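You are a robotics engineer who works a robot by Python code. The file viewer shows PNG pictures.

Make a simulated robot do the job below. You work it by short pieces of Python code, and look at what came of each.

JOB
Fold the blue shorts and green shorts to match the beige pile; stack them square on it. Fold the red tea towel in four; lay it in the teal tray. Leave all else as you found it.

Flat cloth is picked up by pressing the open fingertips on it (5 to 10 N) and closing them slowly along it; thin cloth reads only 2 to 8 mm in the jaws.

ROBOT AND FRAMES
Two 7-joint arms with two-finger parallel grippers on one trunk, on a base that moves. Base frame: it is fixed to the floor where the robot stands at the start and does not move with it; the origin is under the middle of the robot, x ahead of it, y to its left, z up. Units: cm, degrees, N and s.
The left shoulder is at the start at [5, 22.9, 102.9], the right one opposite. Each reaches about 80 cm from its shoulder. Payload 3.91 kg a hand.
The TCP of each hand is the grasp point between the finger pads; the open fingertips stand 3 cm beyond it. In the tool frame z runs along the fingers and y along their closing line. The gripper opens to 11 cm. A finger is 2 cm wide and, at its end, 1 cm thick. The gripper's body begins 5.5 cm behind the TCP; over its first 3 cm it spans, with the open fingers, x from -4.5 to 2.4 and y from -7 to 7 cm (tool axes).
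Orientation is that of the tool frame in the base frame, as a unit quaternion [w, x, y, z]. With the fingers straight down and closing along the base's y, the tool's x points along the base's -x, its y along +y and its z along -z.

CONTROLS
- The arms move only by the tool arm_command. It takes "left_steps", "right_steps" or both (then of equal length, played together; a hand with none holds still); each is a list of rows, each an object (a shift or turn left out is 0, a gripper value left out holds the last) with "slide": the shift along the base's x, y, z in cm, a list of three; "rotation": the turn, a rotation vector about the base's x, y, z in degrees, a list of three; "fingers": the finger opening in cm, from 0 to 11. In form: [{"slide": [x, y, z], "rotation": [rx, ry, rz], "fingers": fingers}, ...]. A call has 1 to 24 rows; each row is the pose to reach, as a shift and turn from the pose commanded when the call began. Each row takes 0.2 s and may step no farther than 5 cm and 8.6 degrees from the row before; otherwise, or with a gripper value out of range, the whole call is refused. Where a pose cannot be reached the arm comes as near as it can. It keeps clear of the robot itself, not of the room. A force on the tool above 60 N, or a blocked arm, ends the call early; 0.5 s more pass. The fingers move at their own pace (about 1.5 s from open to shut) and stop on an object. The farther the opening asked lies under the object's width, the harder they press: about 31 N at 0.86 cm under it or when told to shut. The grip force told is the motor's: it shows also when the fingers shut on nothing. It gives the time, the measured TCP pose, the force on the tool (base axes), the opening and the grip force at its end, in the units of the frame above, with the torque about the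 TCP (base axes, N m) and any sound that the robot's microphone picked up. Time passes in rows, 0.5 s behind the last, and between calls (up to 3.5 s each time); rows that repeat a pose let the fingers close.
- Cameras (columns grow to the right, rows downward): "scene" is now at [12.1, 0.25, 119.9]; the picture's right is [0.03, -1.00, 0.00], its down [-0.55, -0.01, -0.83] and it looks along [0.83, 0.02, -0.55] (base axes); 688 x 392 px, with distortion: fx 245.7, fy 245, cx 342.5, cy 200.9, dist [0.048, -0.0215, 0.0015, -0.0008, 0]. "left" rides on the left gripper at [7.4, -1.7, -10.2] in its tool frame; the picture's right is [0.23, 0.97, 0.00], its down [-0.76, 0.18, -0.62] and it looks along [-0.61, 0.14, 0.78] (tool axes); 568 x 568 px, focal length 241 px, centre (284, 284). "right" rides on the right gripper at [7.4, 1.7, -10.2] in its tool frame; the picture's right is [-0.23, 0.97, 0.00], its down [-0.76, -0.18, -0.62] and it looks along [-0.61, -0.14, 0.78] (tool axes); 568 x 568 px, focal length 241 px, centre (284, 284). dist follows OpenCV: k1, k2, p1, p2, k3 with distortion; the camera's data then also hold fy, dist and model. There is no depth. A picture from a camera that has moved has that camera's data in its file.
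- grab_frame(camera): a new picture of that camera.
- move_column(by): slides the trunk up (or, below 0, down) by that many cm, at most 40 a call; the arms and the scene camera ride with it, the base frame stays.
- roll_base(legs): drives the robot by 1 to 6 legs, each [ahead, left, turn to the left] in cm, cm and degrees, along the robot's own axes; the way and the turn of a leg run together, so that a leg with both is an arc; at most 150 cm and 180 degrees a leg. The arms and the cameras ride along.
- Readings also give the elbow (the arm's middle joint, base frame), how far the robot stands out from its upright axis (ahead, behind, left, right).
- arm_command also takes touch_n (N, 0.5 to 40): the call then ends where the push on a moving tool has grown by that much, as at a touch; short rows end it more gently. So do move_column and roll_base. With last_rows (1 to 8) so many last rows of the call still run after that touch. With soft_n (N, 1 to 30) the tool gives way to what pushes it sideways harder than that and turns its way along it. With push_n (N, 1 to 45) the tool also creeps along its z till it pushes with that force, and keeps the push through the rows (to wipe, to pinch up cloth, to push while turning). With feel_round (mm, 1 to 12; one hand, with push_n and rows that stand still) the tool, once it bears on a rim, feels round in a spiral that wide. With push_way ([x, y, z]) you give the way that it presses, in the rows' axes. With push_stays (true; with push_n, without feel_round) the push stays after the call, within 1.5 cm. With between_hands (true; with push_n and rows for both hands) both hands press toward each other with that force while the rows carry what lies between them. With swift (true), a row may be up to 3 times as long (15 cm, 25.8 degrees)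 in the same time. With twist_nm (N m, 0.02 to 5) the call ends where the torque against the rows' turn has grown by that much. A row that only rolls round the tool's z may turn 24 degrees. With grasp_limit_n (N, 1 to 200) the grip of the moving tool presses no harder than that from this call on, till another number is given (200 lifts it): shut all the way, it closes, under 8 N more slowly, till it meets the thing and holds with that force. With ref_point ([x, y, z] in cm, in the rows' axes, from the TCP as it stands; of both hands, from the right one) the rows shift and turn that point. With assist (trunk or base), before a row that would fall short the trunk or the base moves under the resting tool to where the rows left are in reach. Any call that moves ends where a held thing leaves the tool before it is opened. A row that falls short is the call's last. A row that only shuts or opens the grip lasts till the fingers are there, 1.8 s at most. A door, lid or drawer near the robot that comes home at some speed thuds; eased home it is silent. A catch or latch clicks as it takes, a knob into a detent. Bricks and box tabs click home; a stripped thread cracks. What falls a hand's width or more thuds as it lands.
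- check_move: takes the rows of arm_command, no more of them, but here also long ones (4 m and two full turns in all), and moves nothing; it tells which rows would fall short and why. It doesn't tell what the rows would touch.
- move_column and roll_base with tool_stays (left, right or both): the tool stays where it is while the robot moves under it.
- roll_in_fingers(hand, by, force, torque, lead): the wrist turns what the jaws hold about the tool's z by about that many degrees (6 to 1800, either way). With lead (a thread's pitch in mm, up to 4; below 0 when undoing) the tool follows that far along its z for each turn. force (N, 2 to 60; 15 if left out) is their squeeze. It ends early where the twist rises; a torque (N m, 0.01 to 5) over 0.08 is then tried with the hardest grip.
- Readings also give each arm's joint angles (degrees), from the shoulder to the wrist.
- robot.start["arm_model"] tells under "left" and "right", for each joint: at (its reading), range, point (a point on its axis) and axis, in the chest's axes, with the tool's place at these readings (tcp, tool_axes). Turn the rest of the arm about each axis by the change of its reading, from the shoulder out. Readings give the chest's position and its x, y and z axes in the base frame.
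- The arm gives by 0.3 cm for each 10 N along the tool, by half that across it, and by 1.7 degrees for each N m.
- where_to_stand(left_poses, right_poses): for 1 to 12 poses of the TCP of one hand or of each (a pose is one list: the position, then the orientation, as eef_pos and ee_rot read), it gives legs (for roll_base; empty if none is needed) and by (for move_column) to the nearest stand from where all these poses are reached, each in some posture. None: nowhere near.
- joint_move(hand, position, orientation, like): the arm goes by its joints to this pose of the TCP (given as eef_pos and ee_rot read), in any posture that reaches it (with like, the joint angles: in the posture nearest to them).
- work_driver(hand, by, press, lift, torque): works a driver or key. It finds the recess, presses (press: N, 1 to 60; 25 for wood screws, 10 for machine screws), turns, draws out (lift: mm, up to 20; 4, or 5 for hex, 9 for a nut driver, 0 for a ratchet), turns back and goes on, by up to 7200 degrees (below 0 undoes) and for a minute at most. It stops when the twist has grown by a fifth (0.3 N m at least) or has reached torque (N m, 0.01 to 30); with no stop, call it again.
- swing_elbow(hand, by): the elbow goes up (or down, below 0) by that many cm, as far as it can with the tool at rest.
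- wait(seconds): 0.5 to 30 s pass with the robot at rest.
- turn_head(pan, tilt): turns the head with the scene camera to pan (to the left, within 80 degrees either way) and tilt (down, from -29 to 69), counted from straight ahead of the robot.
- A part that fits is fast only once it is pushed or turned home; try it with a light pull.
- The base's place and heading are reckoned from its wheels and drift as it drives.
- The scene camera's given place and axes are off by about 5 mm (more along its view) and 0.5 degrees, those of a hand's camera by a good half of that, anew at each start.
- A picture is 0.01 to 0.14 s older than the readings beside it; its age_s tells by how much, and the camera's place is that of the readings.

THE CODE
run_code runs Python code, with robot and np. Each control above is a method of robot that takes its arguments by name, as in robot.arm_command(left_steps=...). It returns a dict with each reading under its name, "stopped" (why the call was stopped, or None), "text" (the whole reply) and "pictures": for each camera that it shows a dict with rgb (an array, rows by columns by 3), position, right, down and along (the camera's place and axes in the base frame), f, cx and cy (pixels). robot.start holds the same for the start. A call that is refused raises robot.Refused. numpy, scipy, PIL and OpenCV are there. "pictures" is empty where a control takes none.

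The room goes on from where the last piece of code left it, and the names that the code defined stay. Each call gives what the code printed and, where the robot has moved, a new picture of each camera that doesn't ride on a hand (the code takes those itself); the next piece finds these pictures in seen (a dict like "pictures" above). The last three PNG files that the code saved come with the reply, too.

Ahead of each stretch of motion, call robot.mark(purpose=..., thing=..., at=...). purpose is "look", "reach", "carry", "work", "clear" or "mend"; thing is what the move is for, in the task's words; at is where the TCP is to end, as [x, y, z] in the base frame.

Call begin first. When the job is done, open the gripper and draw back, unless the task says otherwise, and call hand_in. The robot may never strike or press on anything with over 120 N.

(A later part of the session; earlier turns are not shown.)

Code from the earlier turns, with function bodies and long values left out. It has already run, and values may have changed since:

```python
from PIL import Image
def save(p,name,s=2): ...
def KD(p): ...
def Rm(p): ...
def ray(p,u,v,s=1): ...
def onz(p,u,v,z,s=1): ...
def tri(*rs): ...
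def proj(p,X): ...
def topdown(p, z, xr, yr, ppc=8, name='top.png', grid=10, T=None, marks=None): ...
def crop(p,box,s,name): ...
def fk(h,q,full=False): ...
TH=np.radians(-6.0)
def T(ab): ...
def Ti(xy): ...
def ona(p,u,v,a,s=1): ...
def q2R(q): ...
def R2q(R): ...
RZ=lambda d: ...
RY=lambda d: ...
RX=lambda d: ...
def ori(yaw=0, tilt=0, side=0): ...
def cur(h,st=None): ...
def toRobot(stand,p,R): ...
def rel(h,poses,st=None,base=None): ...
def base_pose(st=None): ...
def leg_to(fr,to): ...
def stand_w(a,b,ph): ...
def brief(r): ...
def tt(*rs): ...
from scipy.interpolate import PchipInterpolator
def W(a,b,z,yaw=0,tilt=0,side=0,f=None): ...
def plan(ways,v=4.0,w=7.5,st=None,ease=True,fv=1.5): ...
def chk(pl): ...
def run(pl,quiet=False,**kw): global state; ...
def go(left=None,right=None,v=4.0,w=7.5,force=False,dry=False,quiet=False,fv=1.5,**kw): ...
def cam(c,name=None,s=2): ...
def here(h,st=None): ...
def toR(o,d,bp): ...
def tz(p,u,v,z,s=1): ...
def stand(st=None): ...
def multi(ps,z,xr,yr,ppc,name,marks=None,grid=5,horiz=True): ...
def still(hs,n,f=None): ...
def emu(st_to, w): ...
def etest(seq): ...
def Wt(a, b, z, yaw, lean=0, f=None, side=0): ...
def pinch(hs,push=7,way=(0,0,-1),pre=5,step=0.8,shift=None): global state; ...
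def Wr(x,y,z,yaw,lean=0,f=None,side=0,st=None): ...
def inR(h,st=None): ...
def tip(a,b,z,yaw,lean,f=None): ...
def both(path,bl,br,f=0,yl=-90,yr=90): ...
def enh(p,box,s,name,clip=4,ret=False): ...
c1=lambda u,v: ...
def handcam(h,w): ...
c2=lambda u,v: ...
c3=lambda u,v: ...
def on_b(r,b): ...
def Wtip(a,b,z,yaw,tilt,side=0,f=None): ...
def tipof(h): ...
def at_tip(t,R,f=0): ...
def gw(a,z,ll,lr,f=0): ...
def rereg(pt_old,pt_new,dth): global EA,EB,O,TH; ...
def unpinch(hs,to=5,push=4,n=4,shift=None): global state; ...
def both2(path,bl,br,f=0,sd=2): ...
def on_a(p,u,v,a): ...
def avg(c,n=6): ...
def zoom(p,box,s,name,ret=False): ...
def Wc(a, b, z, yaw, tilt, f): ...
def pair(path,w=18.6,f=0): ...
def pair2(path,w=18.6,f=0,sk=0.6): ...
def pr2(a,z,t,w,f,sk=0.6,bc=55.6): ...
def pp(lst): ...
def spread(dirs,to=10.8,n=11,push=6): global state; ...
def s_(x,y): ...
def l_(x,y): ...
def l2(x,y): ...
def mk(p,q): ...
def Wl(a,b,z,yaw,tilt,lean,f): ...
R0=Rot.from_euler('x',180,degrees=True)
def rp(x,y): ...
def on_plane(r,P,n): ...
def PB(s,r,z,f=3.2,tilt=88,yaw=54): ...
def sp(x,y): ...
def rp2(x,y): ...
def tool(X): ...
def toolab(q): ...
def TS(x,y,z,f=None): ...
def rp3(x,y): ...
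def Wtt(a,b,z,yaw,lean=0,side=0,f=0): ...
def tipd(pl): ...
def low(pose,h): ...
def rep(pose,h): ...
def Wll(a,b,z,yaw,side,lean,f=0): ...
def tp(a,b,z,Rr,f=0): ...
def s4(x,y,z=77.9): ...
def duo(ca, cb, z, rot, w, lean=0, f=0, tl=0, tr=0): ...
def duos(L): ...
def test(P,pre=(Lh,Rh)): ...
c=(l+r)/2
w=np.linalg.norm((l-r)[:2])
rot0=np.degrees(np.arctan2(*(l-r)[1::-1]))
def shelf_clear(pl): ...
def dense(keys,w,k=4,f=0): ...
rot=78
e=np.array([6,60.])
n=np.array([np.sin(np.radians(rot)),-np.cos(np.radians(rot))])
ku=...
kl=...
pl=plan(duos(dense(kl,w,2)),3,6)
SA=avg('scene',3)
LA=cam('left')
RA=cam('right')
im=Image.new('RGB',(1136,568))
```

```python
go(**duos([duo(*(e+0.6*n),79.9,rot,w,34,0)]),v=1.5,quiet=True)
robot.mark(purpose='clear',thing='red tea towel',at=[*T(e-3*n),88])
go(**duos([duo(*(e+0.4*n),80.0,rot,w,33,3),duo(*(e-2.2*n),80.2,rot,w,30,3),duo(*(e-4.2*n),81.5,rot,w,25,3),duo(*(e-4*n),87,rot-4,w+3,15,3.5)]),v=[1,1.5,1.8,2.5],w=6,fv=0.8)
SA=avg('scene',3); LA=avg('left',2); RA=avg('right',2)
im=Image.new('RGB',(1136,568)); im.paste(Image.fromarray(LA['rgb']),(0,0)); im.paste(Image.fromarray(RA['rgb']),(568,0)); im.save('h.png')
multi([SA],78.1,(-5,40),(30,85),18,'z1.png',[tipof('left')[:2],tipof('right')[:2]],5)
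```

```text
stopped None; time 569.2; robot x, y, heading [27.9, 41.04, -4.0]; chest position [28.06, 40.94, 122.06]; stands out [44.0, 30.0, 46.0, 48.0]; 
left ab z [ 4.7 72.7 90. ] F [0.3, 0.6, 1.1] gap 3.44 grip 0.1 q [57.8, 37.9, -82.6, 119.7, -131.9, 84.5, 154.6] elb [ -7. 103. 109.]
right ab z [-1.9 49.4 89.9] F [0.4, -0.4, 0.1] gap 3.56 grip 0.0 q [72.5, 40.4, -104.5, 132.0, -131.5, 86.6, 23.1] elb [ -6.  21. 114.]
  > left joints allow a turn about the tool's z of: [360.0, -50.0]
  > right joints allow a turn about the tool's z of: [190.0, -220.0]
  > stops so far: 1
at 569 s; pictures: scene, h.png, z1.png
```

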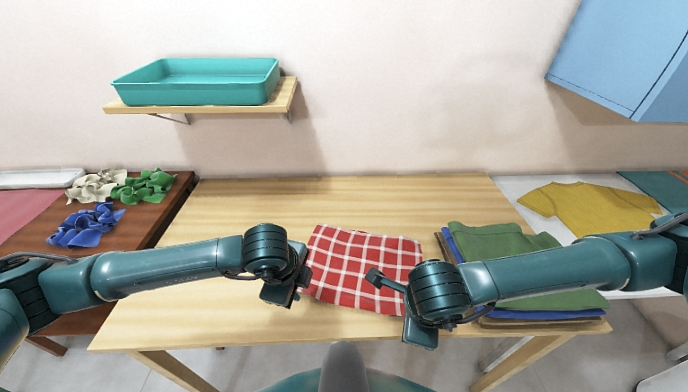

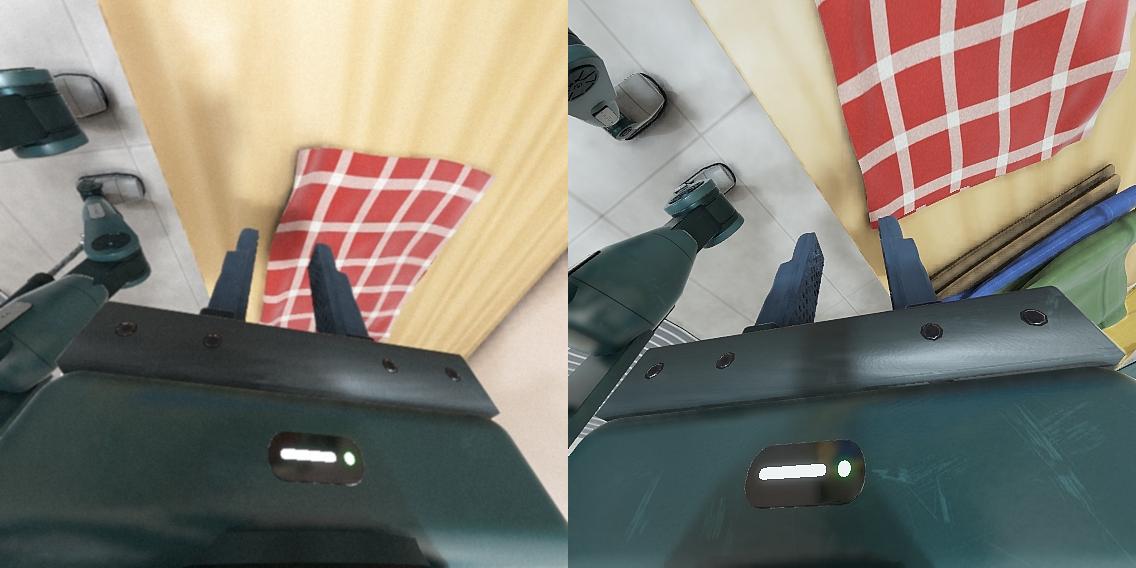

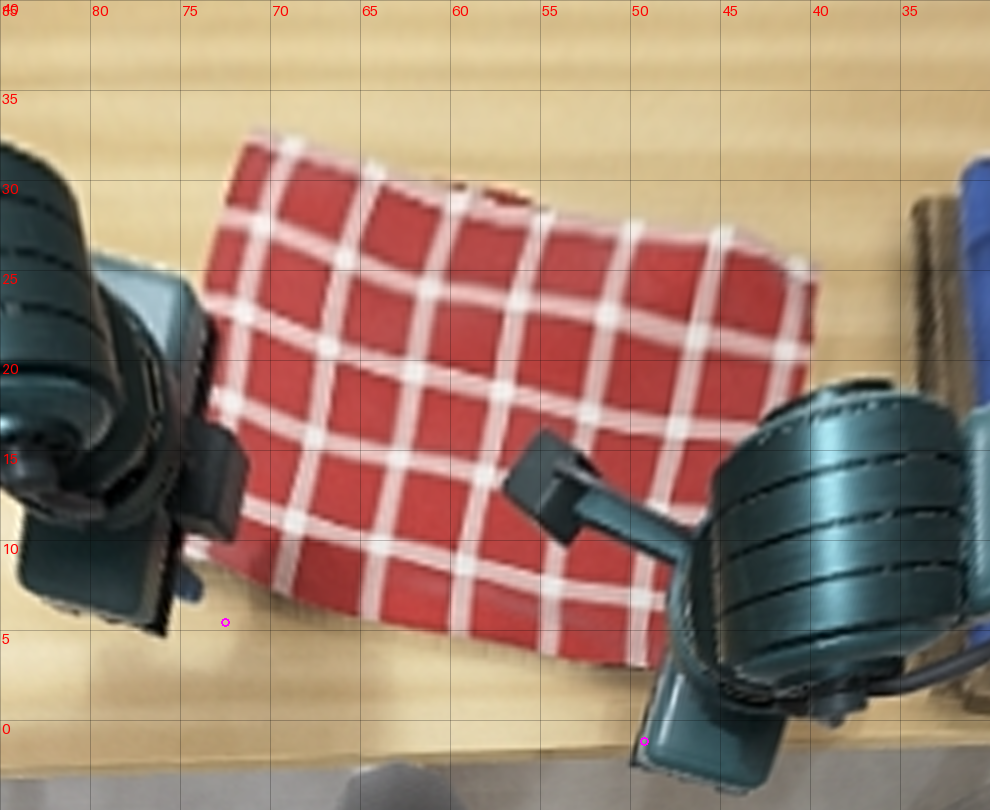

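```python
multi([LA],78.1,(2,38),(50,84),26,'z1.png',[],2); multi([RA],78.1,(-2,32),(34,64),28,'z2.png',[],2)
def duo2(ca,cb,z,rot,w,lean=0,f=0,tl=0,tr=0):
    # rot=0: right hand far, left near; rot=-90: left on the left.  lean>0: fingers point +a at rot=-90
    d=np.array([np.cos(np.radians(rot)),np.sin(np.radians(rot))]); out=[]
    for s,t in((-1,tl),(1,tr)):
        Rr=RZ(np.degrees(TH))*RZ(rot)*RX(lean)*RY(-t)*R0; q=np.array([ca,cb])+s*w/2*d
        out.append(tp(q[0],q[1],z,Rr,f))
    return out
print(duo2(0,0,0,-90,20,30)[0][1].apply([0,0,1]))
w2=16.4
X=[duo(16,58,84,-12,w2,0,6),duo(16,58,78.2,-12,w2,0,6),duo(16,58,96,-12,w2),duo(18,61,112,35,w2,12),duo(20,64,127,90,w2,35),duo(36,65,130,90,w2,52),duo(44,65,124,90,w2,58),duo(37,65,117,90,w2,40),duo(30.5,65,111.5,90,w2,20)]
preX=([Wt(17,70,92,35,5,5)],[Wt(3,54,90,30,5,5)])
Y=[duo2(16,58,84,-12,w2,0,6),duo2(16,58,78.2,-12,w2,0,6),duo2(16,58,96,-12,w2),duo2(18,61,112,-50,w2,12),duo2(20,64,127,-90,w2,35),duo2(36,65,130,-90,w2,52),duo2(44,65,124,-90,w2,58),duo2(37,65,117,-90,w2,40),duo2(30.5,65,111.5,-90,w2,20)]
preY=([Wt(5,72,90,30,5,5)],[Wt(17,48,92,30,5,5)])
for nm,P,pre in(('X',X,preX),('Y',Y,preY)):
    D=duos(P); rows={h+'_steps':rel(h,pre[i]+D[h]) for i,h in enumerate(('left','right'))}
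    print(nm,robot.check_move(**rows)['text'])
```

```text
[ 0.49878203 -0.03487824 -0.8660254 ]
X left hand would fall short: row 2, 3, 4 (row 2: joint 2 at its end (1 is at the shoulder); short by 1.8 cm and 5.0 degrees; another posture of the arm reaches the last pose; with assist the robot looks for a place from which the rows are in reach)
right hand would fall short: row 4 (row 4: the arm would meet the other arm; short by 11.8 cm and 0.0 degrees; another posture of the arm reaches the last pose; with assist the robot looks for a place from which the rows are in reach)
Y every row is in reach
at 569 s; pictures: scene, z1.png, z2.png
```

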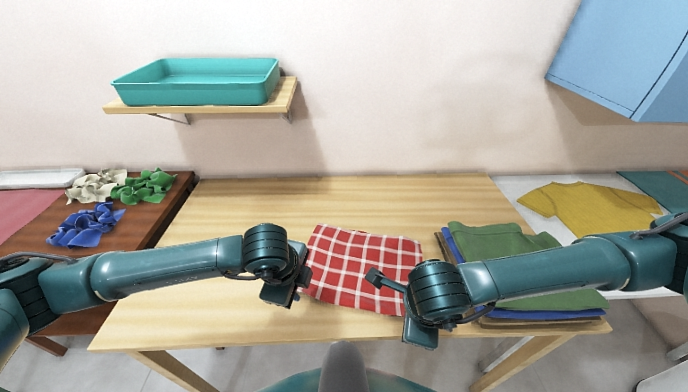

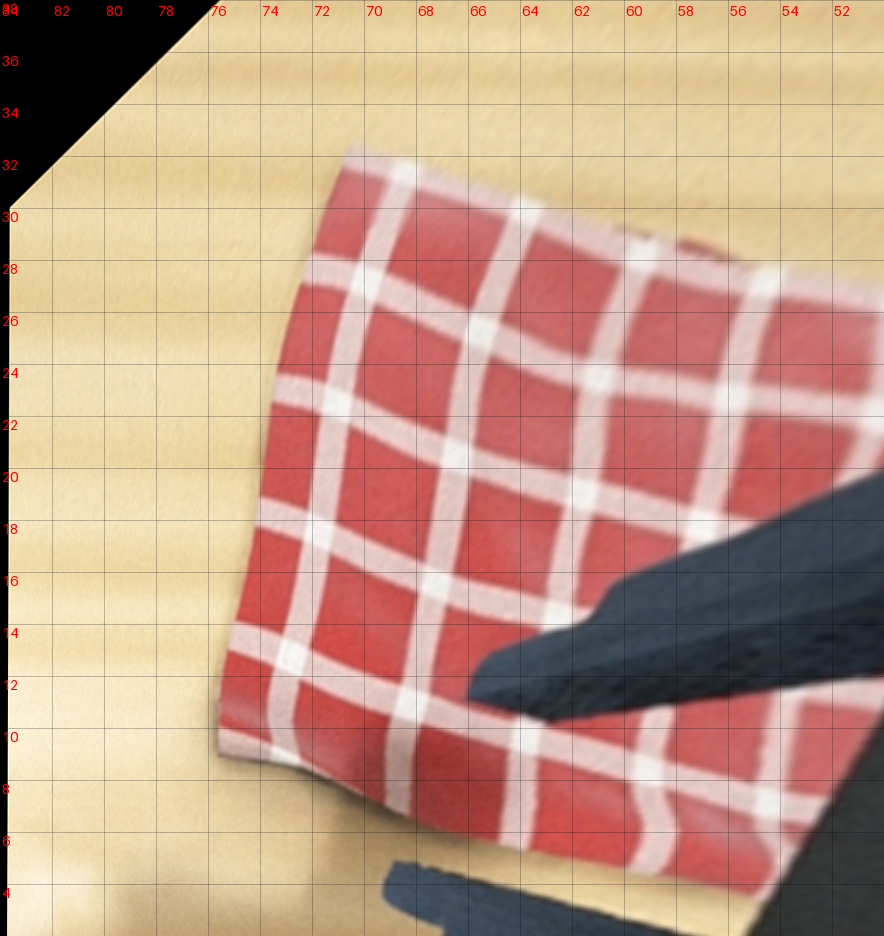

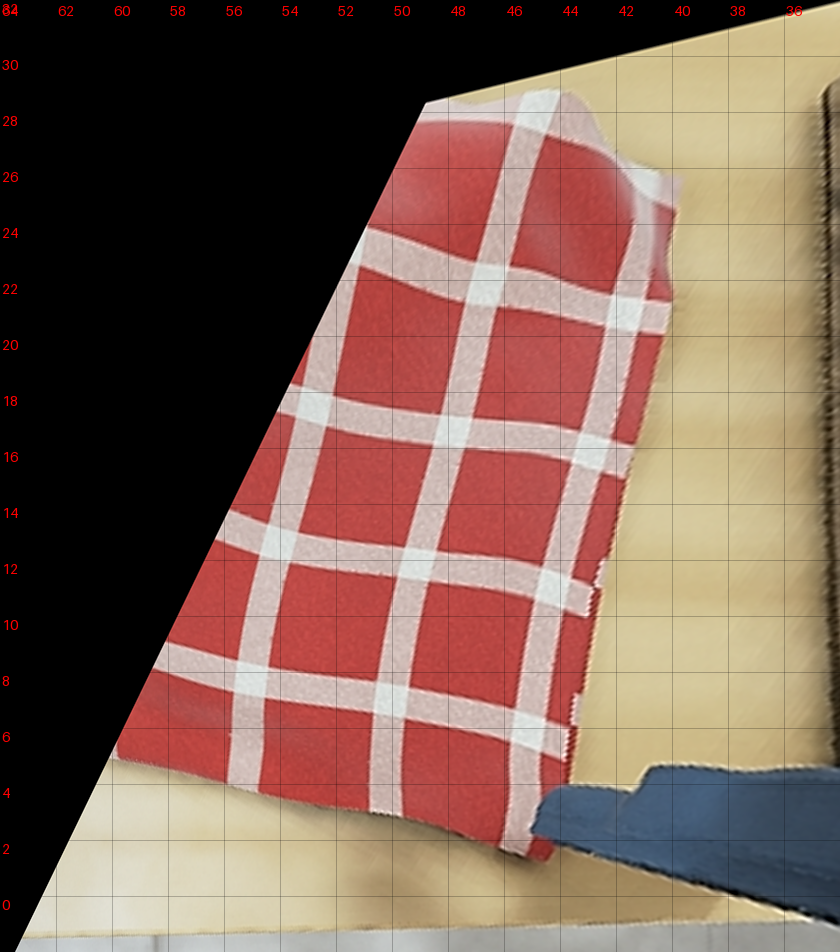

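```python
robot.mark(purpose='reach',thing='red tea towel',at=[*T([23.4,56.1]),81.2])
Lh=[Wt(5,73.5,91,42,7,5),Wt(6.5,66.5,88.5,4,1,6),Wt(7.7,59.6,85,-12,0,6)]
Rh=[Wt(12,48.5,91,42,7,5),Wt(22,53,88.5,4,1,6),Wt(23.6,56.1,85,-12,0,6)]
go(left=Lh,right=Rh,v=3.5,w=7.5)
LA=avg('left',3); RA=avg('right',3); SA=avg('scene',2)
multi([LA],78.1,(-1,21),(45,75),30,'z1.png',[tipof('left')[:2]],1)
multi([RA],78.1,(13,35),(41,71),30,'z2.png',[tipof('right')[:2]],1)
print(tipof('left'),tipof('right'))
```

```text
stopped None; time 572.3; robot x, y, heading [27.9, 41.04, -4.0]; chest position [28.06, 40.95, 122.1]; stands out [67.0, 30.0, 30.0, 30.0]; 
left ab z [ 7.7 59.5 84.9] F [0.1, 0.4, 1.0] gap 6.04 grip 0.1 q [66.3, 7.2, -93.3, 81.5, -112.5, 81.0, 64.6] elb [ -1.  88. 110.]
right ab z [23.6 56.1 84.9] F [0.2, -0.5, 0.4] gap 6.08 grip 0.0 q [69.4, 5.6, -85.9, 44.3, -105.9, 76.8, 51.8] elb [  0.  39. 111.]
  > left joints allow a turn about the tool's z of: [240.0, -130.0]
  > right joints allow a turn about the tool's z of: [120.0, -220.0]
  > stops so far: 1
[ 7.67523186 59.53030681 81.94002999] [23.64316912 56.11822019 81.94      ]
at 572 s; pictures: scene, z1.png, z2.png
```

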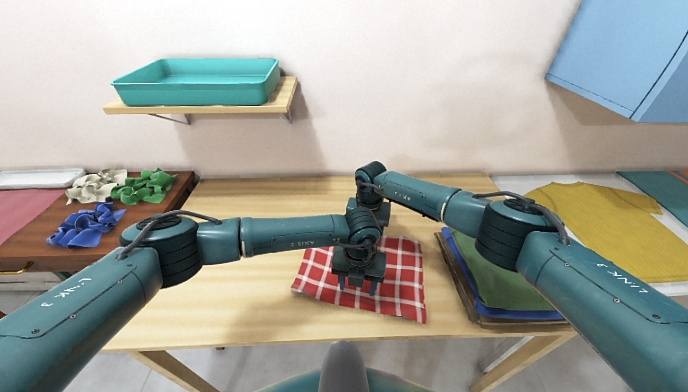

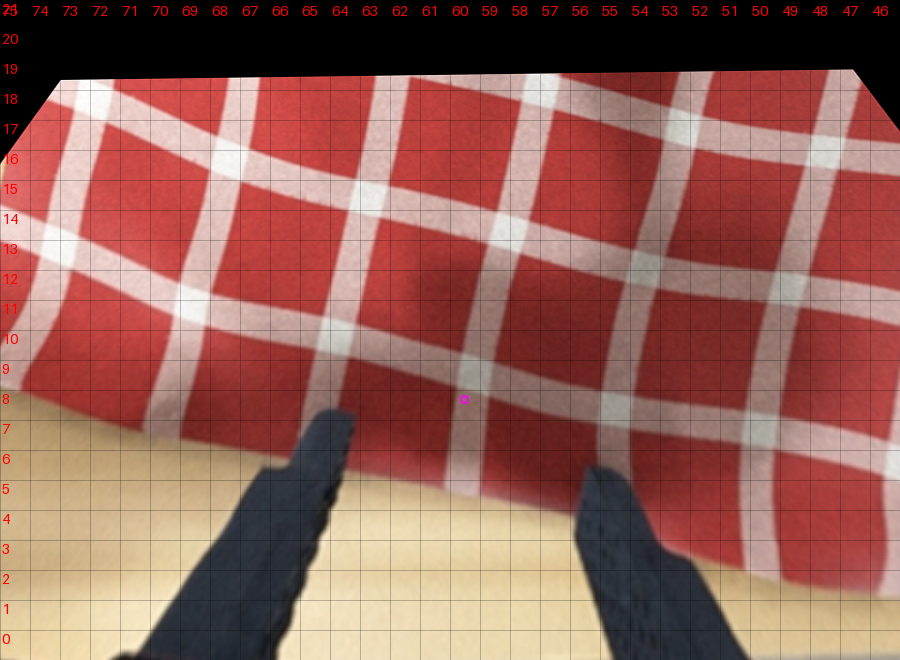

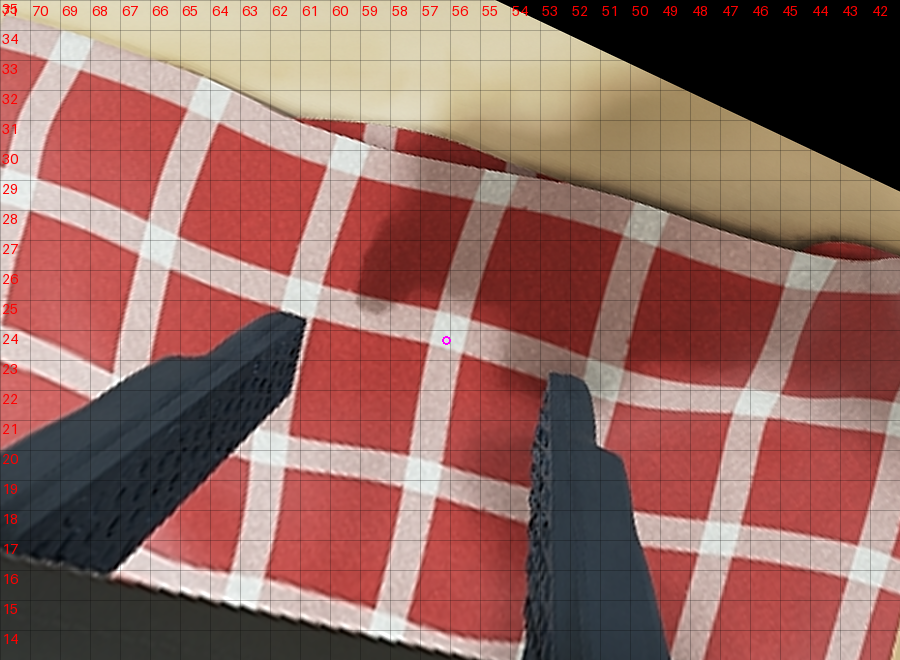

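```python
go(left=[Wt(8.2,59.75,81.8,-13,0,5.6)],right=[Wt(24.3,56.25,81.8,-13,0,5.6)],v=2,quiet=True)
state=robot.arm_command(**still(['left','right'],6),push_n=8,push_way=[0,0,-1]); brief(state)
robot.mark(purpose='work',thing='red tea towel',at=[*T([24.3,56.25]),81.2])
pinch(['left','right'],push=8,pre=0,step=0.5)
LA=avg('left',2); RA=avg('right',2)
im=Image.new('RGB',(1136,568)); im.paste(Image.fromarray(LA['rgb']),(0,0)); im.paste(Image.fromarray(RA['rgb']),(568,0)); im.save('h.png')
multi([LA],78.1,(2,18),(48,70),40,'z1.png',[tipof('left')[:2]],1)
multi([RA],78.1,(17,33),(45,67),40,'z2.png',[tipof('right')[:2]],1)
print(tipof('left'),tipof('right'))
```

```text
stopped None; time 575.3; robot x, y, heading [27.9, 41.04, -4.0]; chest position [27.98, 40.98, 122.1]; stands out [68.0, 30.0, 30.0, 30.0]; 
left ab z [ 8.2 59.8 81. ] F [0.9, 1.1, 4.8] gap 5.61 grip 0.0 q [63.0, 6.0, -95.3, 76.0, -115.1, 76.4, 61.6] elb [ -1.  87. 108.]
right ab z [24.3 56.3 81. ] F [0.4, -0.6, 7.9] gap 5.39 grip 0.9 q [66.3, -0.8, -86.2, 30.4, -106.0, 71.3, 45.9] elb [ -1.  42. 110.]
  > left joints allow a turn about the tool's z of: [230.0, -140.0]
  > right joints allow a turn about the tool's z of: [130.0, -210.0]
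  > stops so far: 1
stopped None; time 581.5; robot x, y, heading [27.9, 41.04, -4.0]; chest position [27.94, 40.99, 122.1]; stands out [68.0, 30.0, 30.0, 30.0]; 
left ab z [ 8.2 59.8 81. ] F [0.8, 0.5, 8.6] gap 0.22 grip 26.3 q [62.9, 6.2, -95.2, 76.1, -115.1, 76.0, 61.4] elb [ -2.  87. 108.]
right ab z [24.3 56.4 81. ] F [-1.5, -0.3, 8.1] gap 0.22 grip 30.8 q [66.4, -1.6, -85.9, 28.6, -105.5, 71.5, 44.8] elb [ -1.  43. 110.]
  > left joints allow a turn about the tool's z of: [230.0, -140.0]
  > right joints allow a turn about the tool's z of: [130.0, -210.0]
  > stops so far: 1
[ 8.22407571 59.74014396 78.00015008] [24.28904328 56.38171205 77.97005398]
at 582 s; pictures: scene, h.png, z1.png, z2.png
```

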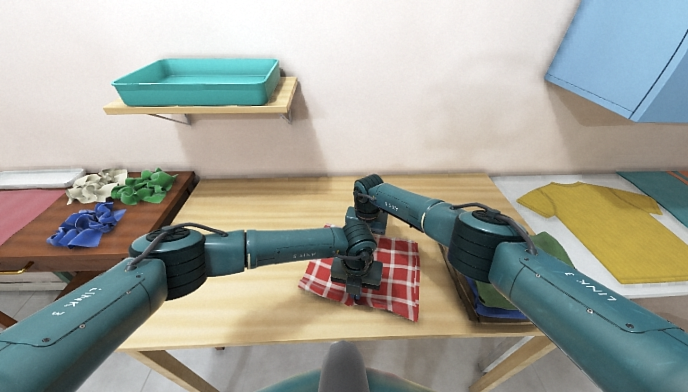

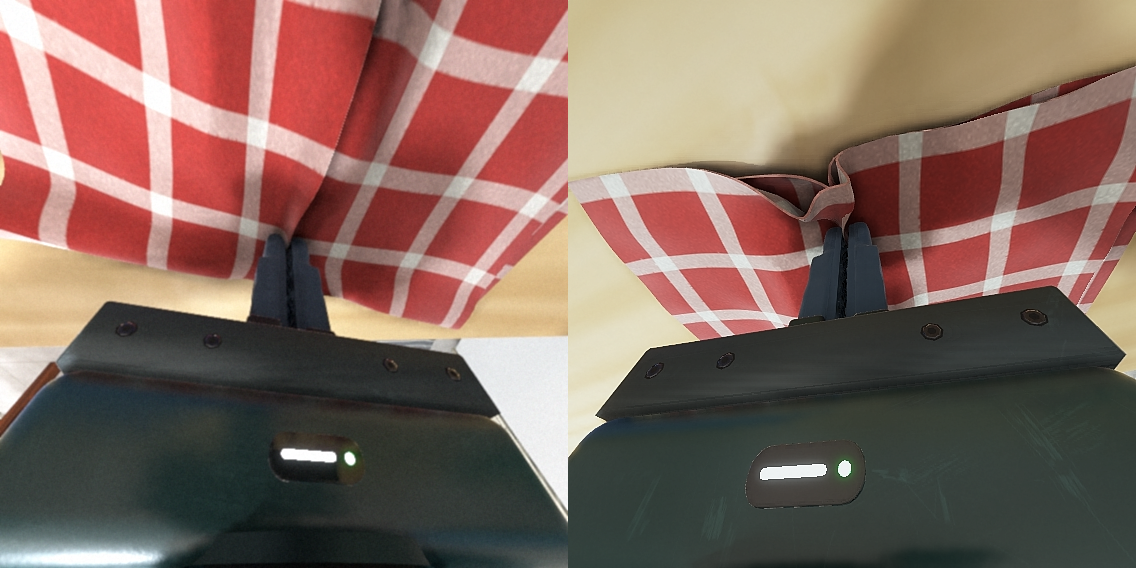

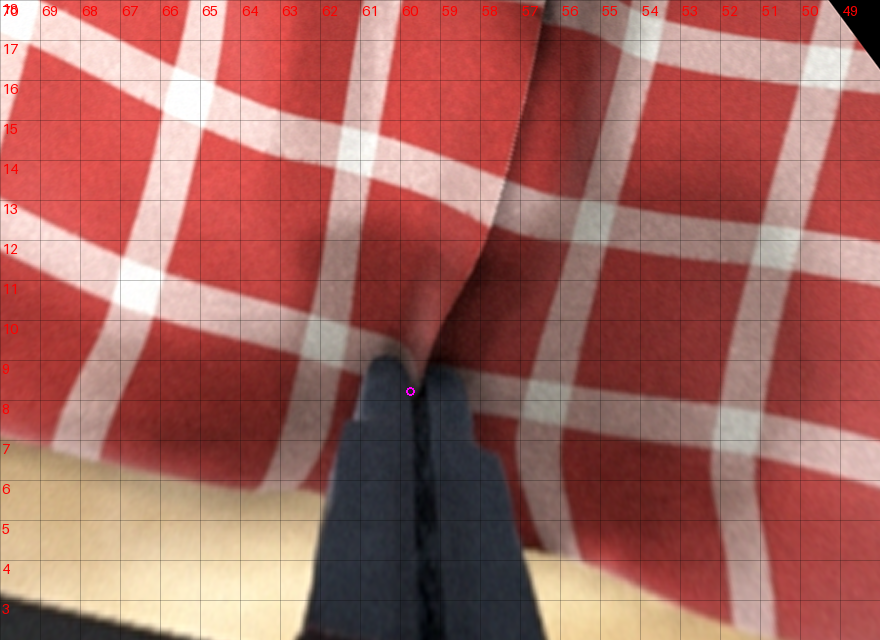

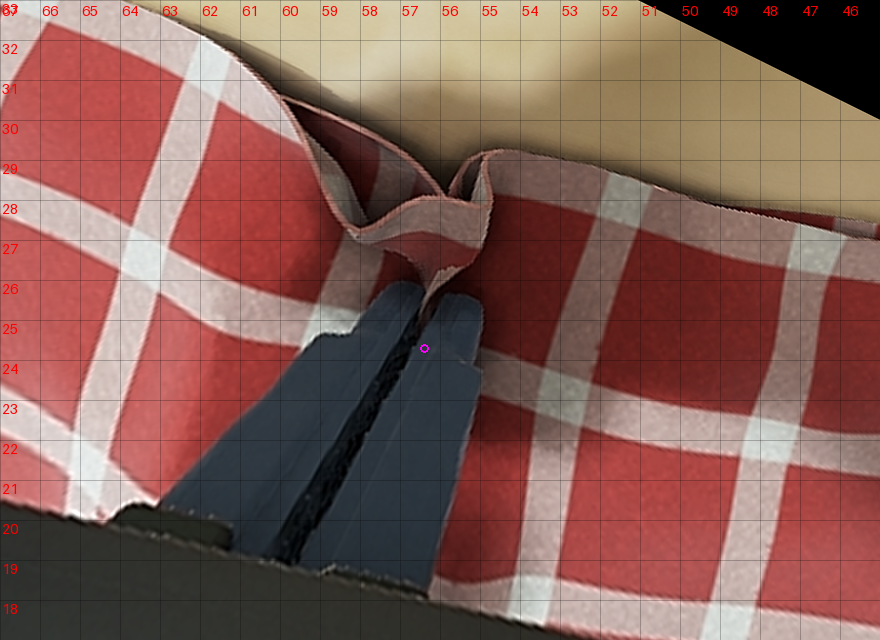

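```python
LA=avg('left',5); RA=avg('right',5); SA=avg('scene',5)
multi([RA],78.1,(6,36),(36,76),26,'z1.png',[tipof('right')[:2]],2)
zoom(RA,(130,120,360,260),5,'z2.png')
zoom(SA,(285,225,435,330),7,'z3.png')
```

```text
at 582 s; pictures: z1.png, z2.png, z3.png
```

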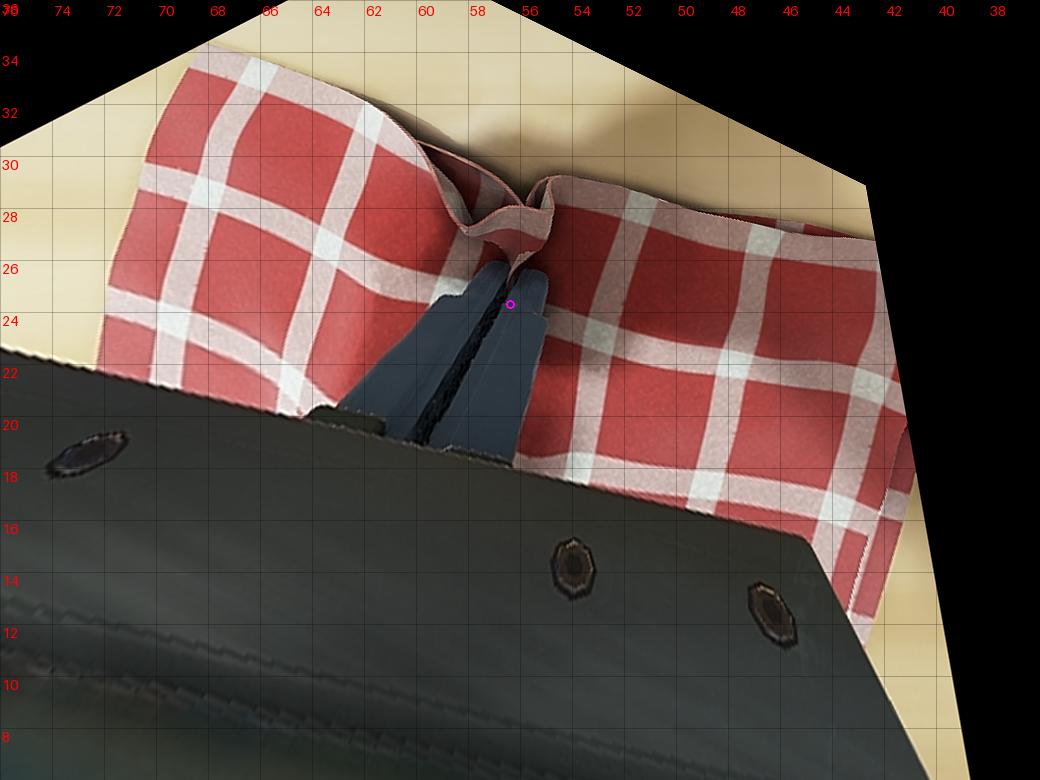

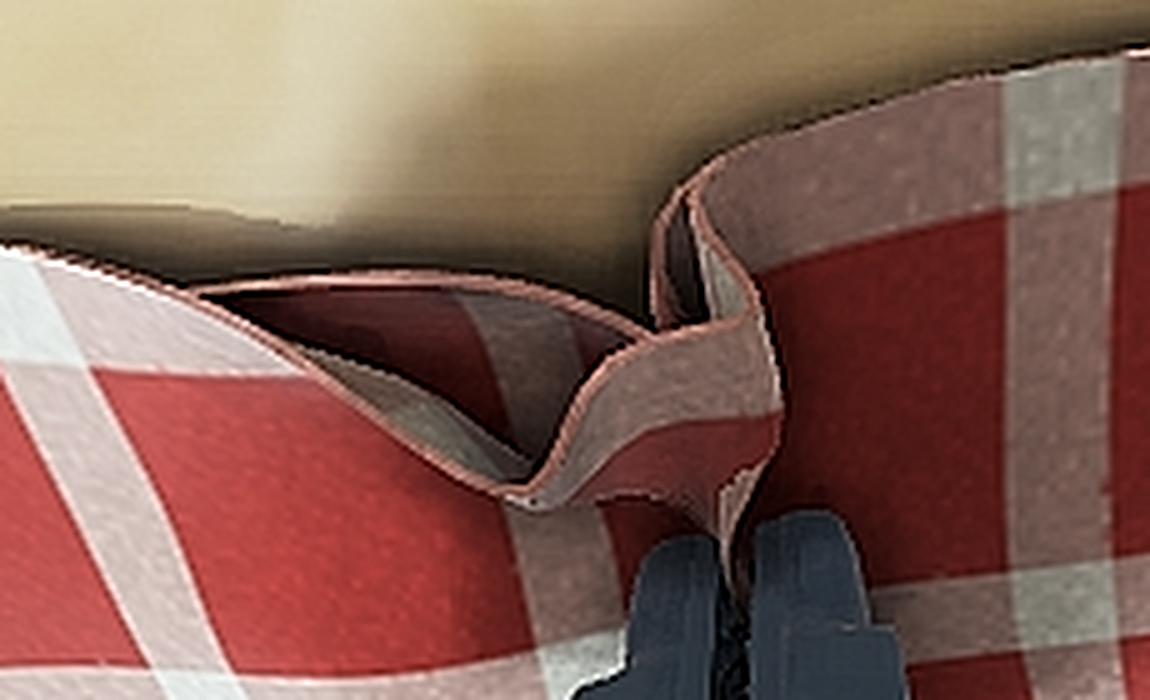

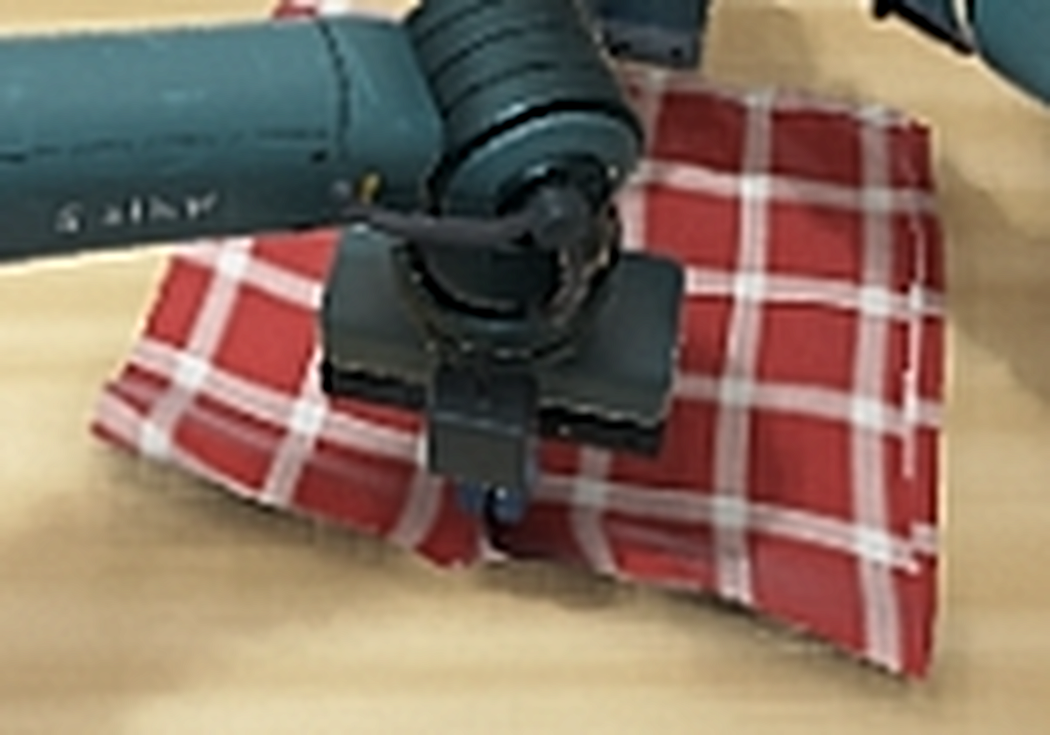

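```python
l,r=tipof('left'),tipof('right'); c=(l+r)/2; w2=np.linalg.norm((l-r)[:2]); rot0=np.degrees(np.arctan2(*(r-l)[1::-1])); print(c,w2,rot0)
go(**duos([duo2(c[0],c[1],82.2,rot0,w2)]),v=1.0)
LA=avg('left',2); RA=avg('right',3); SA=avg('scene',3)
im=Image.new('RGB',(1136,568)); im.paste(Image.fromarray(LA['rgb']),(0,0)); im.paste(Image.fromarray(RA['rgb']),(568,0)); im.save('h.png')
zoom(RA,(130,110,420,300),4,'z2.png'); zoom(SA,(285,225,435,330),7,'z3.png')
```

```text
[16.2565595  58.060928   77.98510203] 16.412259073951564 -11.807809542367607
stopped None; time 583.8; robot x, y, heading [27.9, 41.04, -4.0]; chest position [28.06, 40.96, 122.08]; stands out [68.0, 30.0, 31.0, 30.0]; 
left ab z [ 8.3 59.8 84.9] F [0.3, 0.4, 1.0] gap 0.22 grip 26.4 q [66.3, 7.4, -93.0, 80.6, -112.4, 80.9, 64.0] elb [ -1.  88. 110.]
right ab z [24.3 56.4 84.7] F [0.2, -0.7, 0.2] gap 0.22 grip 31.3 q [69.6, 3.3, -86.0, 39.7, -105.4, 76.3, 49.6] elb [  0.  40. 111.]
  > left joints allow a turn about the tool's z of: [240.0, -130.0]
  > right joints allow a turn about the tool's z of: [120.0, -220.0]
  > stops so far: 1
at 584 s; pictures: scene, h.png, z2.png, z3.png
```

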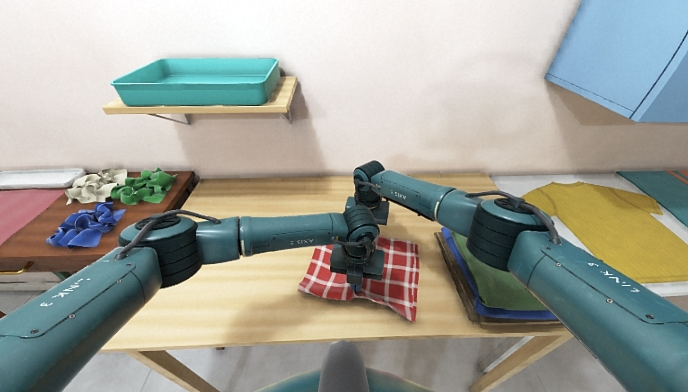

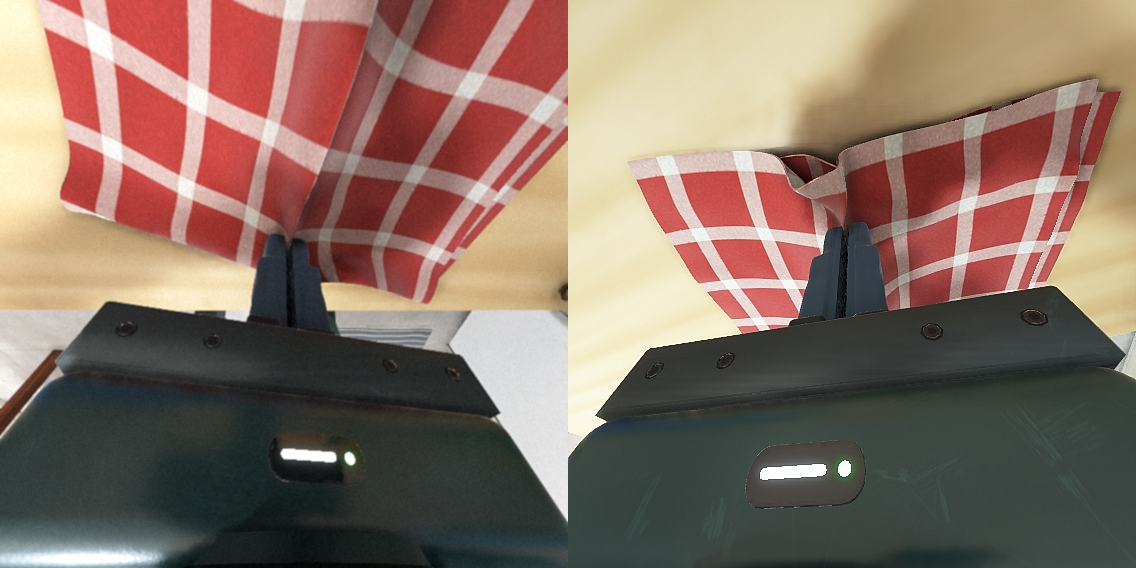

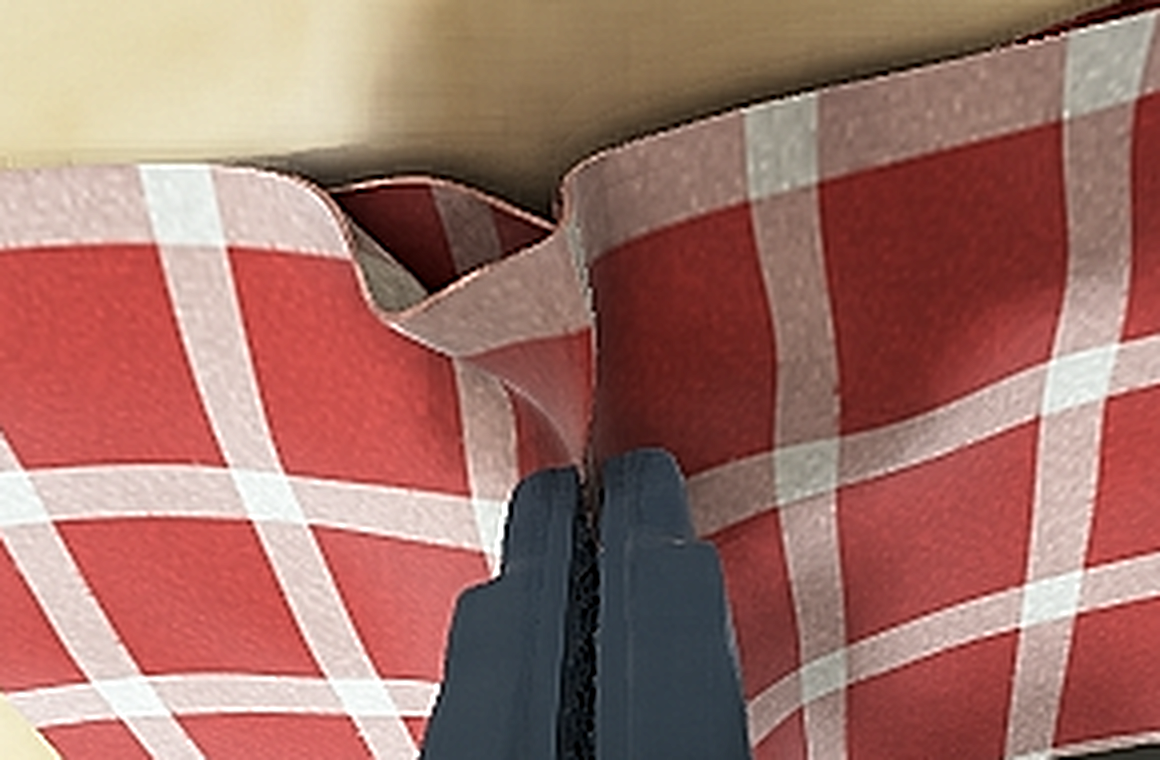

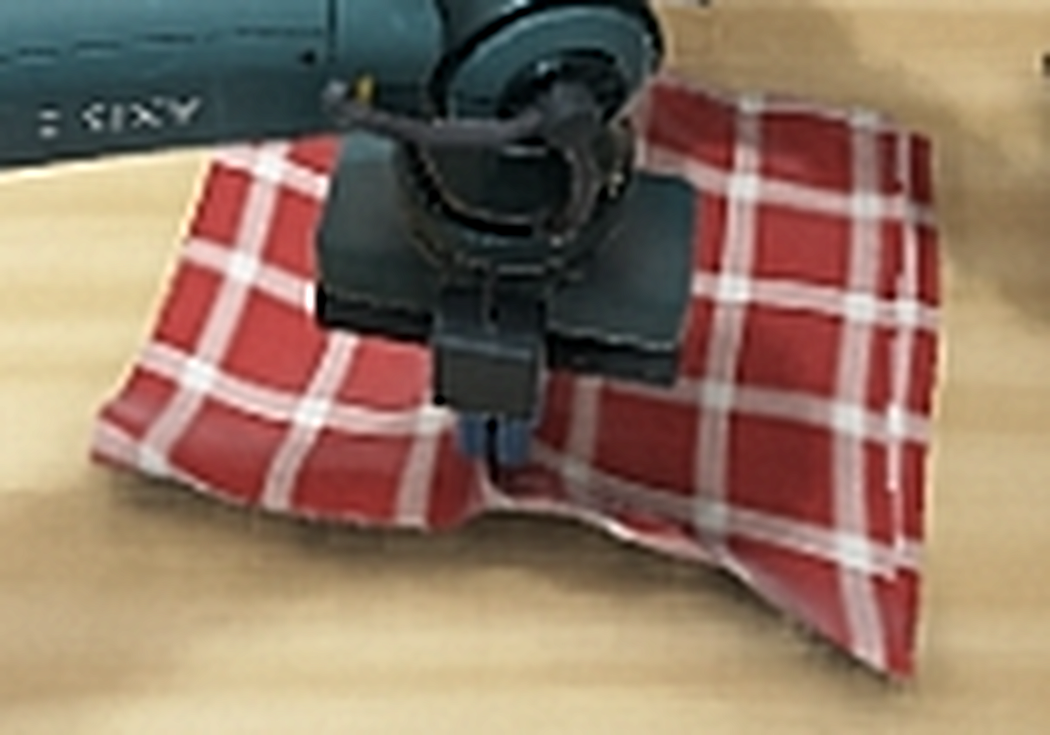

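```python
Rb=dict(RA); Rb['position']=np.array(RA['position'])-np.array([0,0,3.72])
for z in (78,79,80,81,82):
    print(z,'before',tz(Rb,233,180,z),'now',tz(RA,245.3,158,z))
print(tt(ray(Rb,233,180),ray(RA,245.3,158)))
# apparent stripe width gives range
for nm,p,a_,b_ in(('before',Rb,(222,178.4),(244,182.4)),('now',RA,(238,156.7),(252.5,160))):
    d1=ray(p,*a_)[1]; d2=ray(p,*b_)[1]; ang=np.arccos(d1@d2); print(nm,'range for 1.15 cm',1.15/ang,'z',p['position'][2]+d1[2]*1.15/ang)
RA1=RA
im=enh(zoom(RA,(180,125,330,225),8,None)) if False else zoom(RA,(180,125,330,225),8,None)
a=np.asarray(im).astype(float)/255; Image.fromarray((255*a**0.55).astype('uint8')).save('z2.png')
```

```text
78 before [29.  57.1] now [29.2 56.7]
79 before [29.1 56.8] now [29.3 56.5]
80 before [29.3 56.5] now [29.4 56.3]
81 before [29.4 56.2] now [29.5 56.1]
82 before [29.6 55.9] now [29.6 55.9]
(array([29.6, 55.9, 82.1]), [0.01, 0.01])
before range for 1.15 cm 14.209191537612238 z 77.98799279833128
now range for 1.15 cm 21.84192149115493 z 73.91036247692546
at 584 s; pictures: z2.png
```

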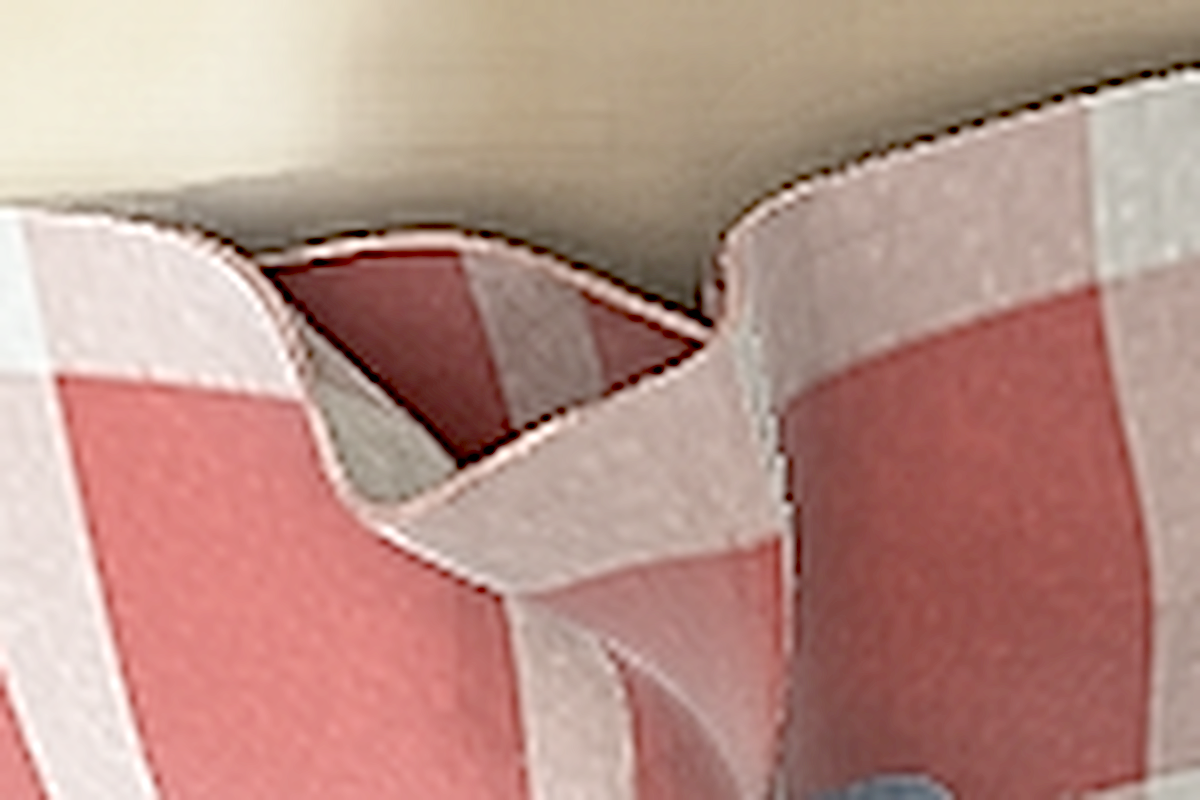

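```python
SA1=SA
go(**duos([duo2(c[0],c[1],85,rot0,w2)]),v=1.0)
LA=avg('left',2); RA=avg('right',3); SA=avg('scene',3)
im=Image.new('RGB',(1136,568)); im.paste(Image.fromarray(LA['rgb']),(0,0)); im.paste(Image.fromarray(RA['rgb']),(568,0)); im.save('h.png')
a=np.asarray(zoom(RA,(180,105,330,225),8,None)).astype(float)/255; Image.fromarray((255*a**0.55).astype('uint8')).save('z2.png'); zoom(SA,(285,225,435,330),7,'z3.png')
```

```text
stopped None; time 585.3; robot x, y, heading [27.9, 41.04, -4.0]; chest position [28.06, 40.95, 122.08]; stands out [68.0, 30.0, 31.0, 31.0]; 
left ab z [ 8.2 59.7 88. ] F [0.3, 0.5, 0.9] gap 0.22 grip 26.7 q [68.9, 8.1, -91.2, 83.9, -110.3, 84.1, 65.4] elb [ -0.  88. 111.]
right ab z [24.3 56.3 88. ] F [0.3, -0.6, 0.1] gap 0.22 grip 31.1 q [72.4, 5.9, -85.4, 45.5, -104.6, 79.8, 51.8] elb [  1.  39. 113.]
  > left joints allow a turn about the tool's z of: [240.0, -130.0]
  > right joints allow a turn about the tool's z of: [120.0, -220.0]
  > stops so far: 1
at 585 s; pictures: scene, h.png, z2.png, z3.png
```

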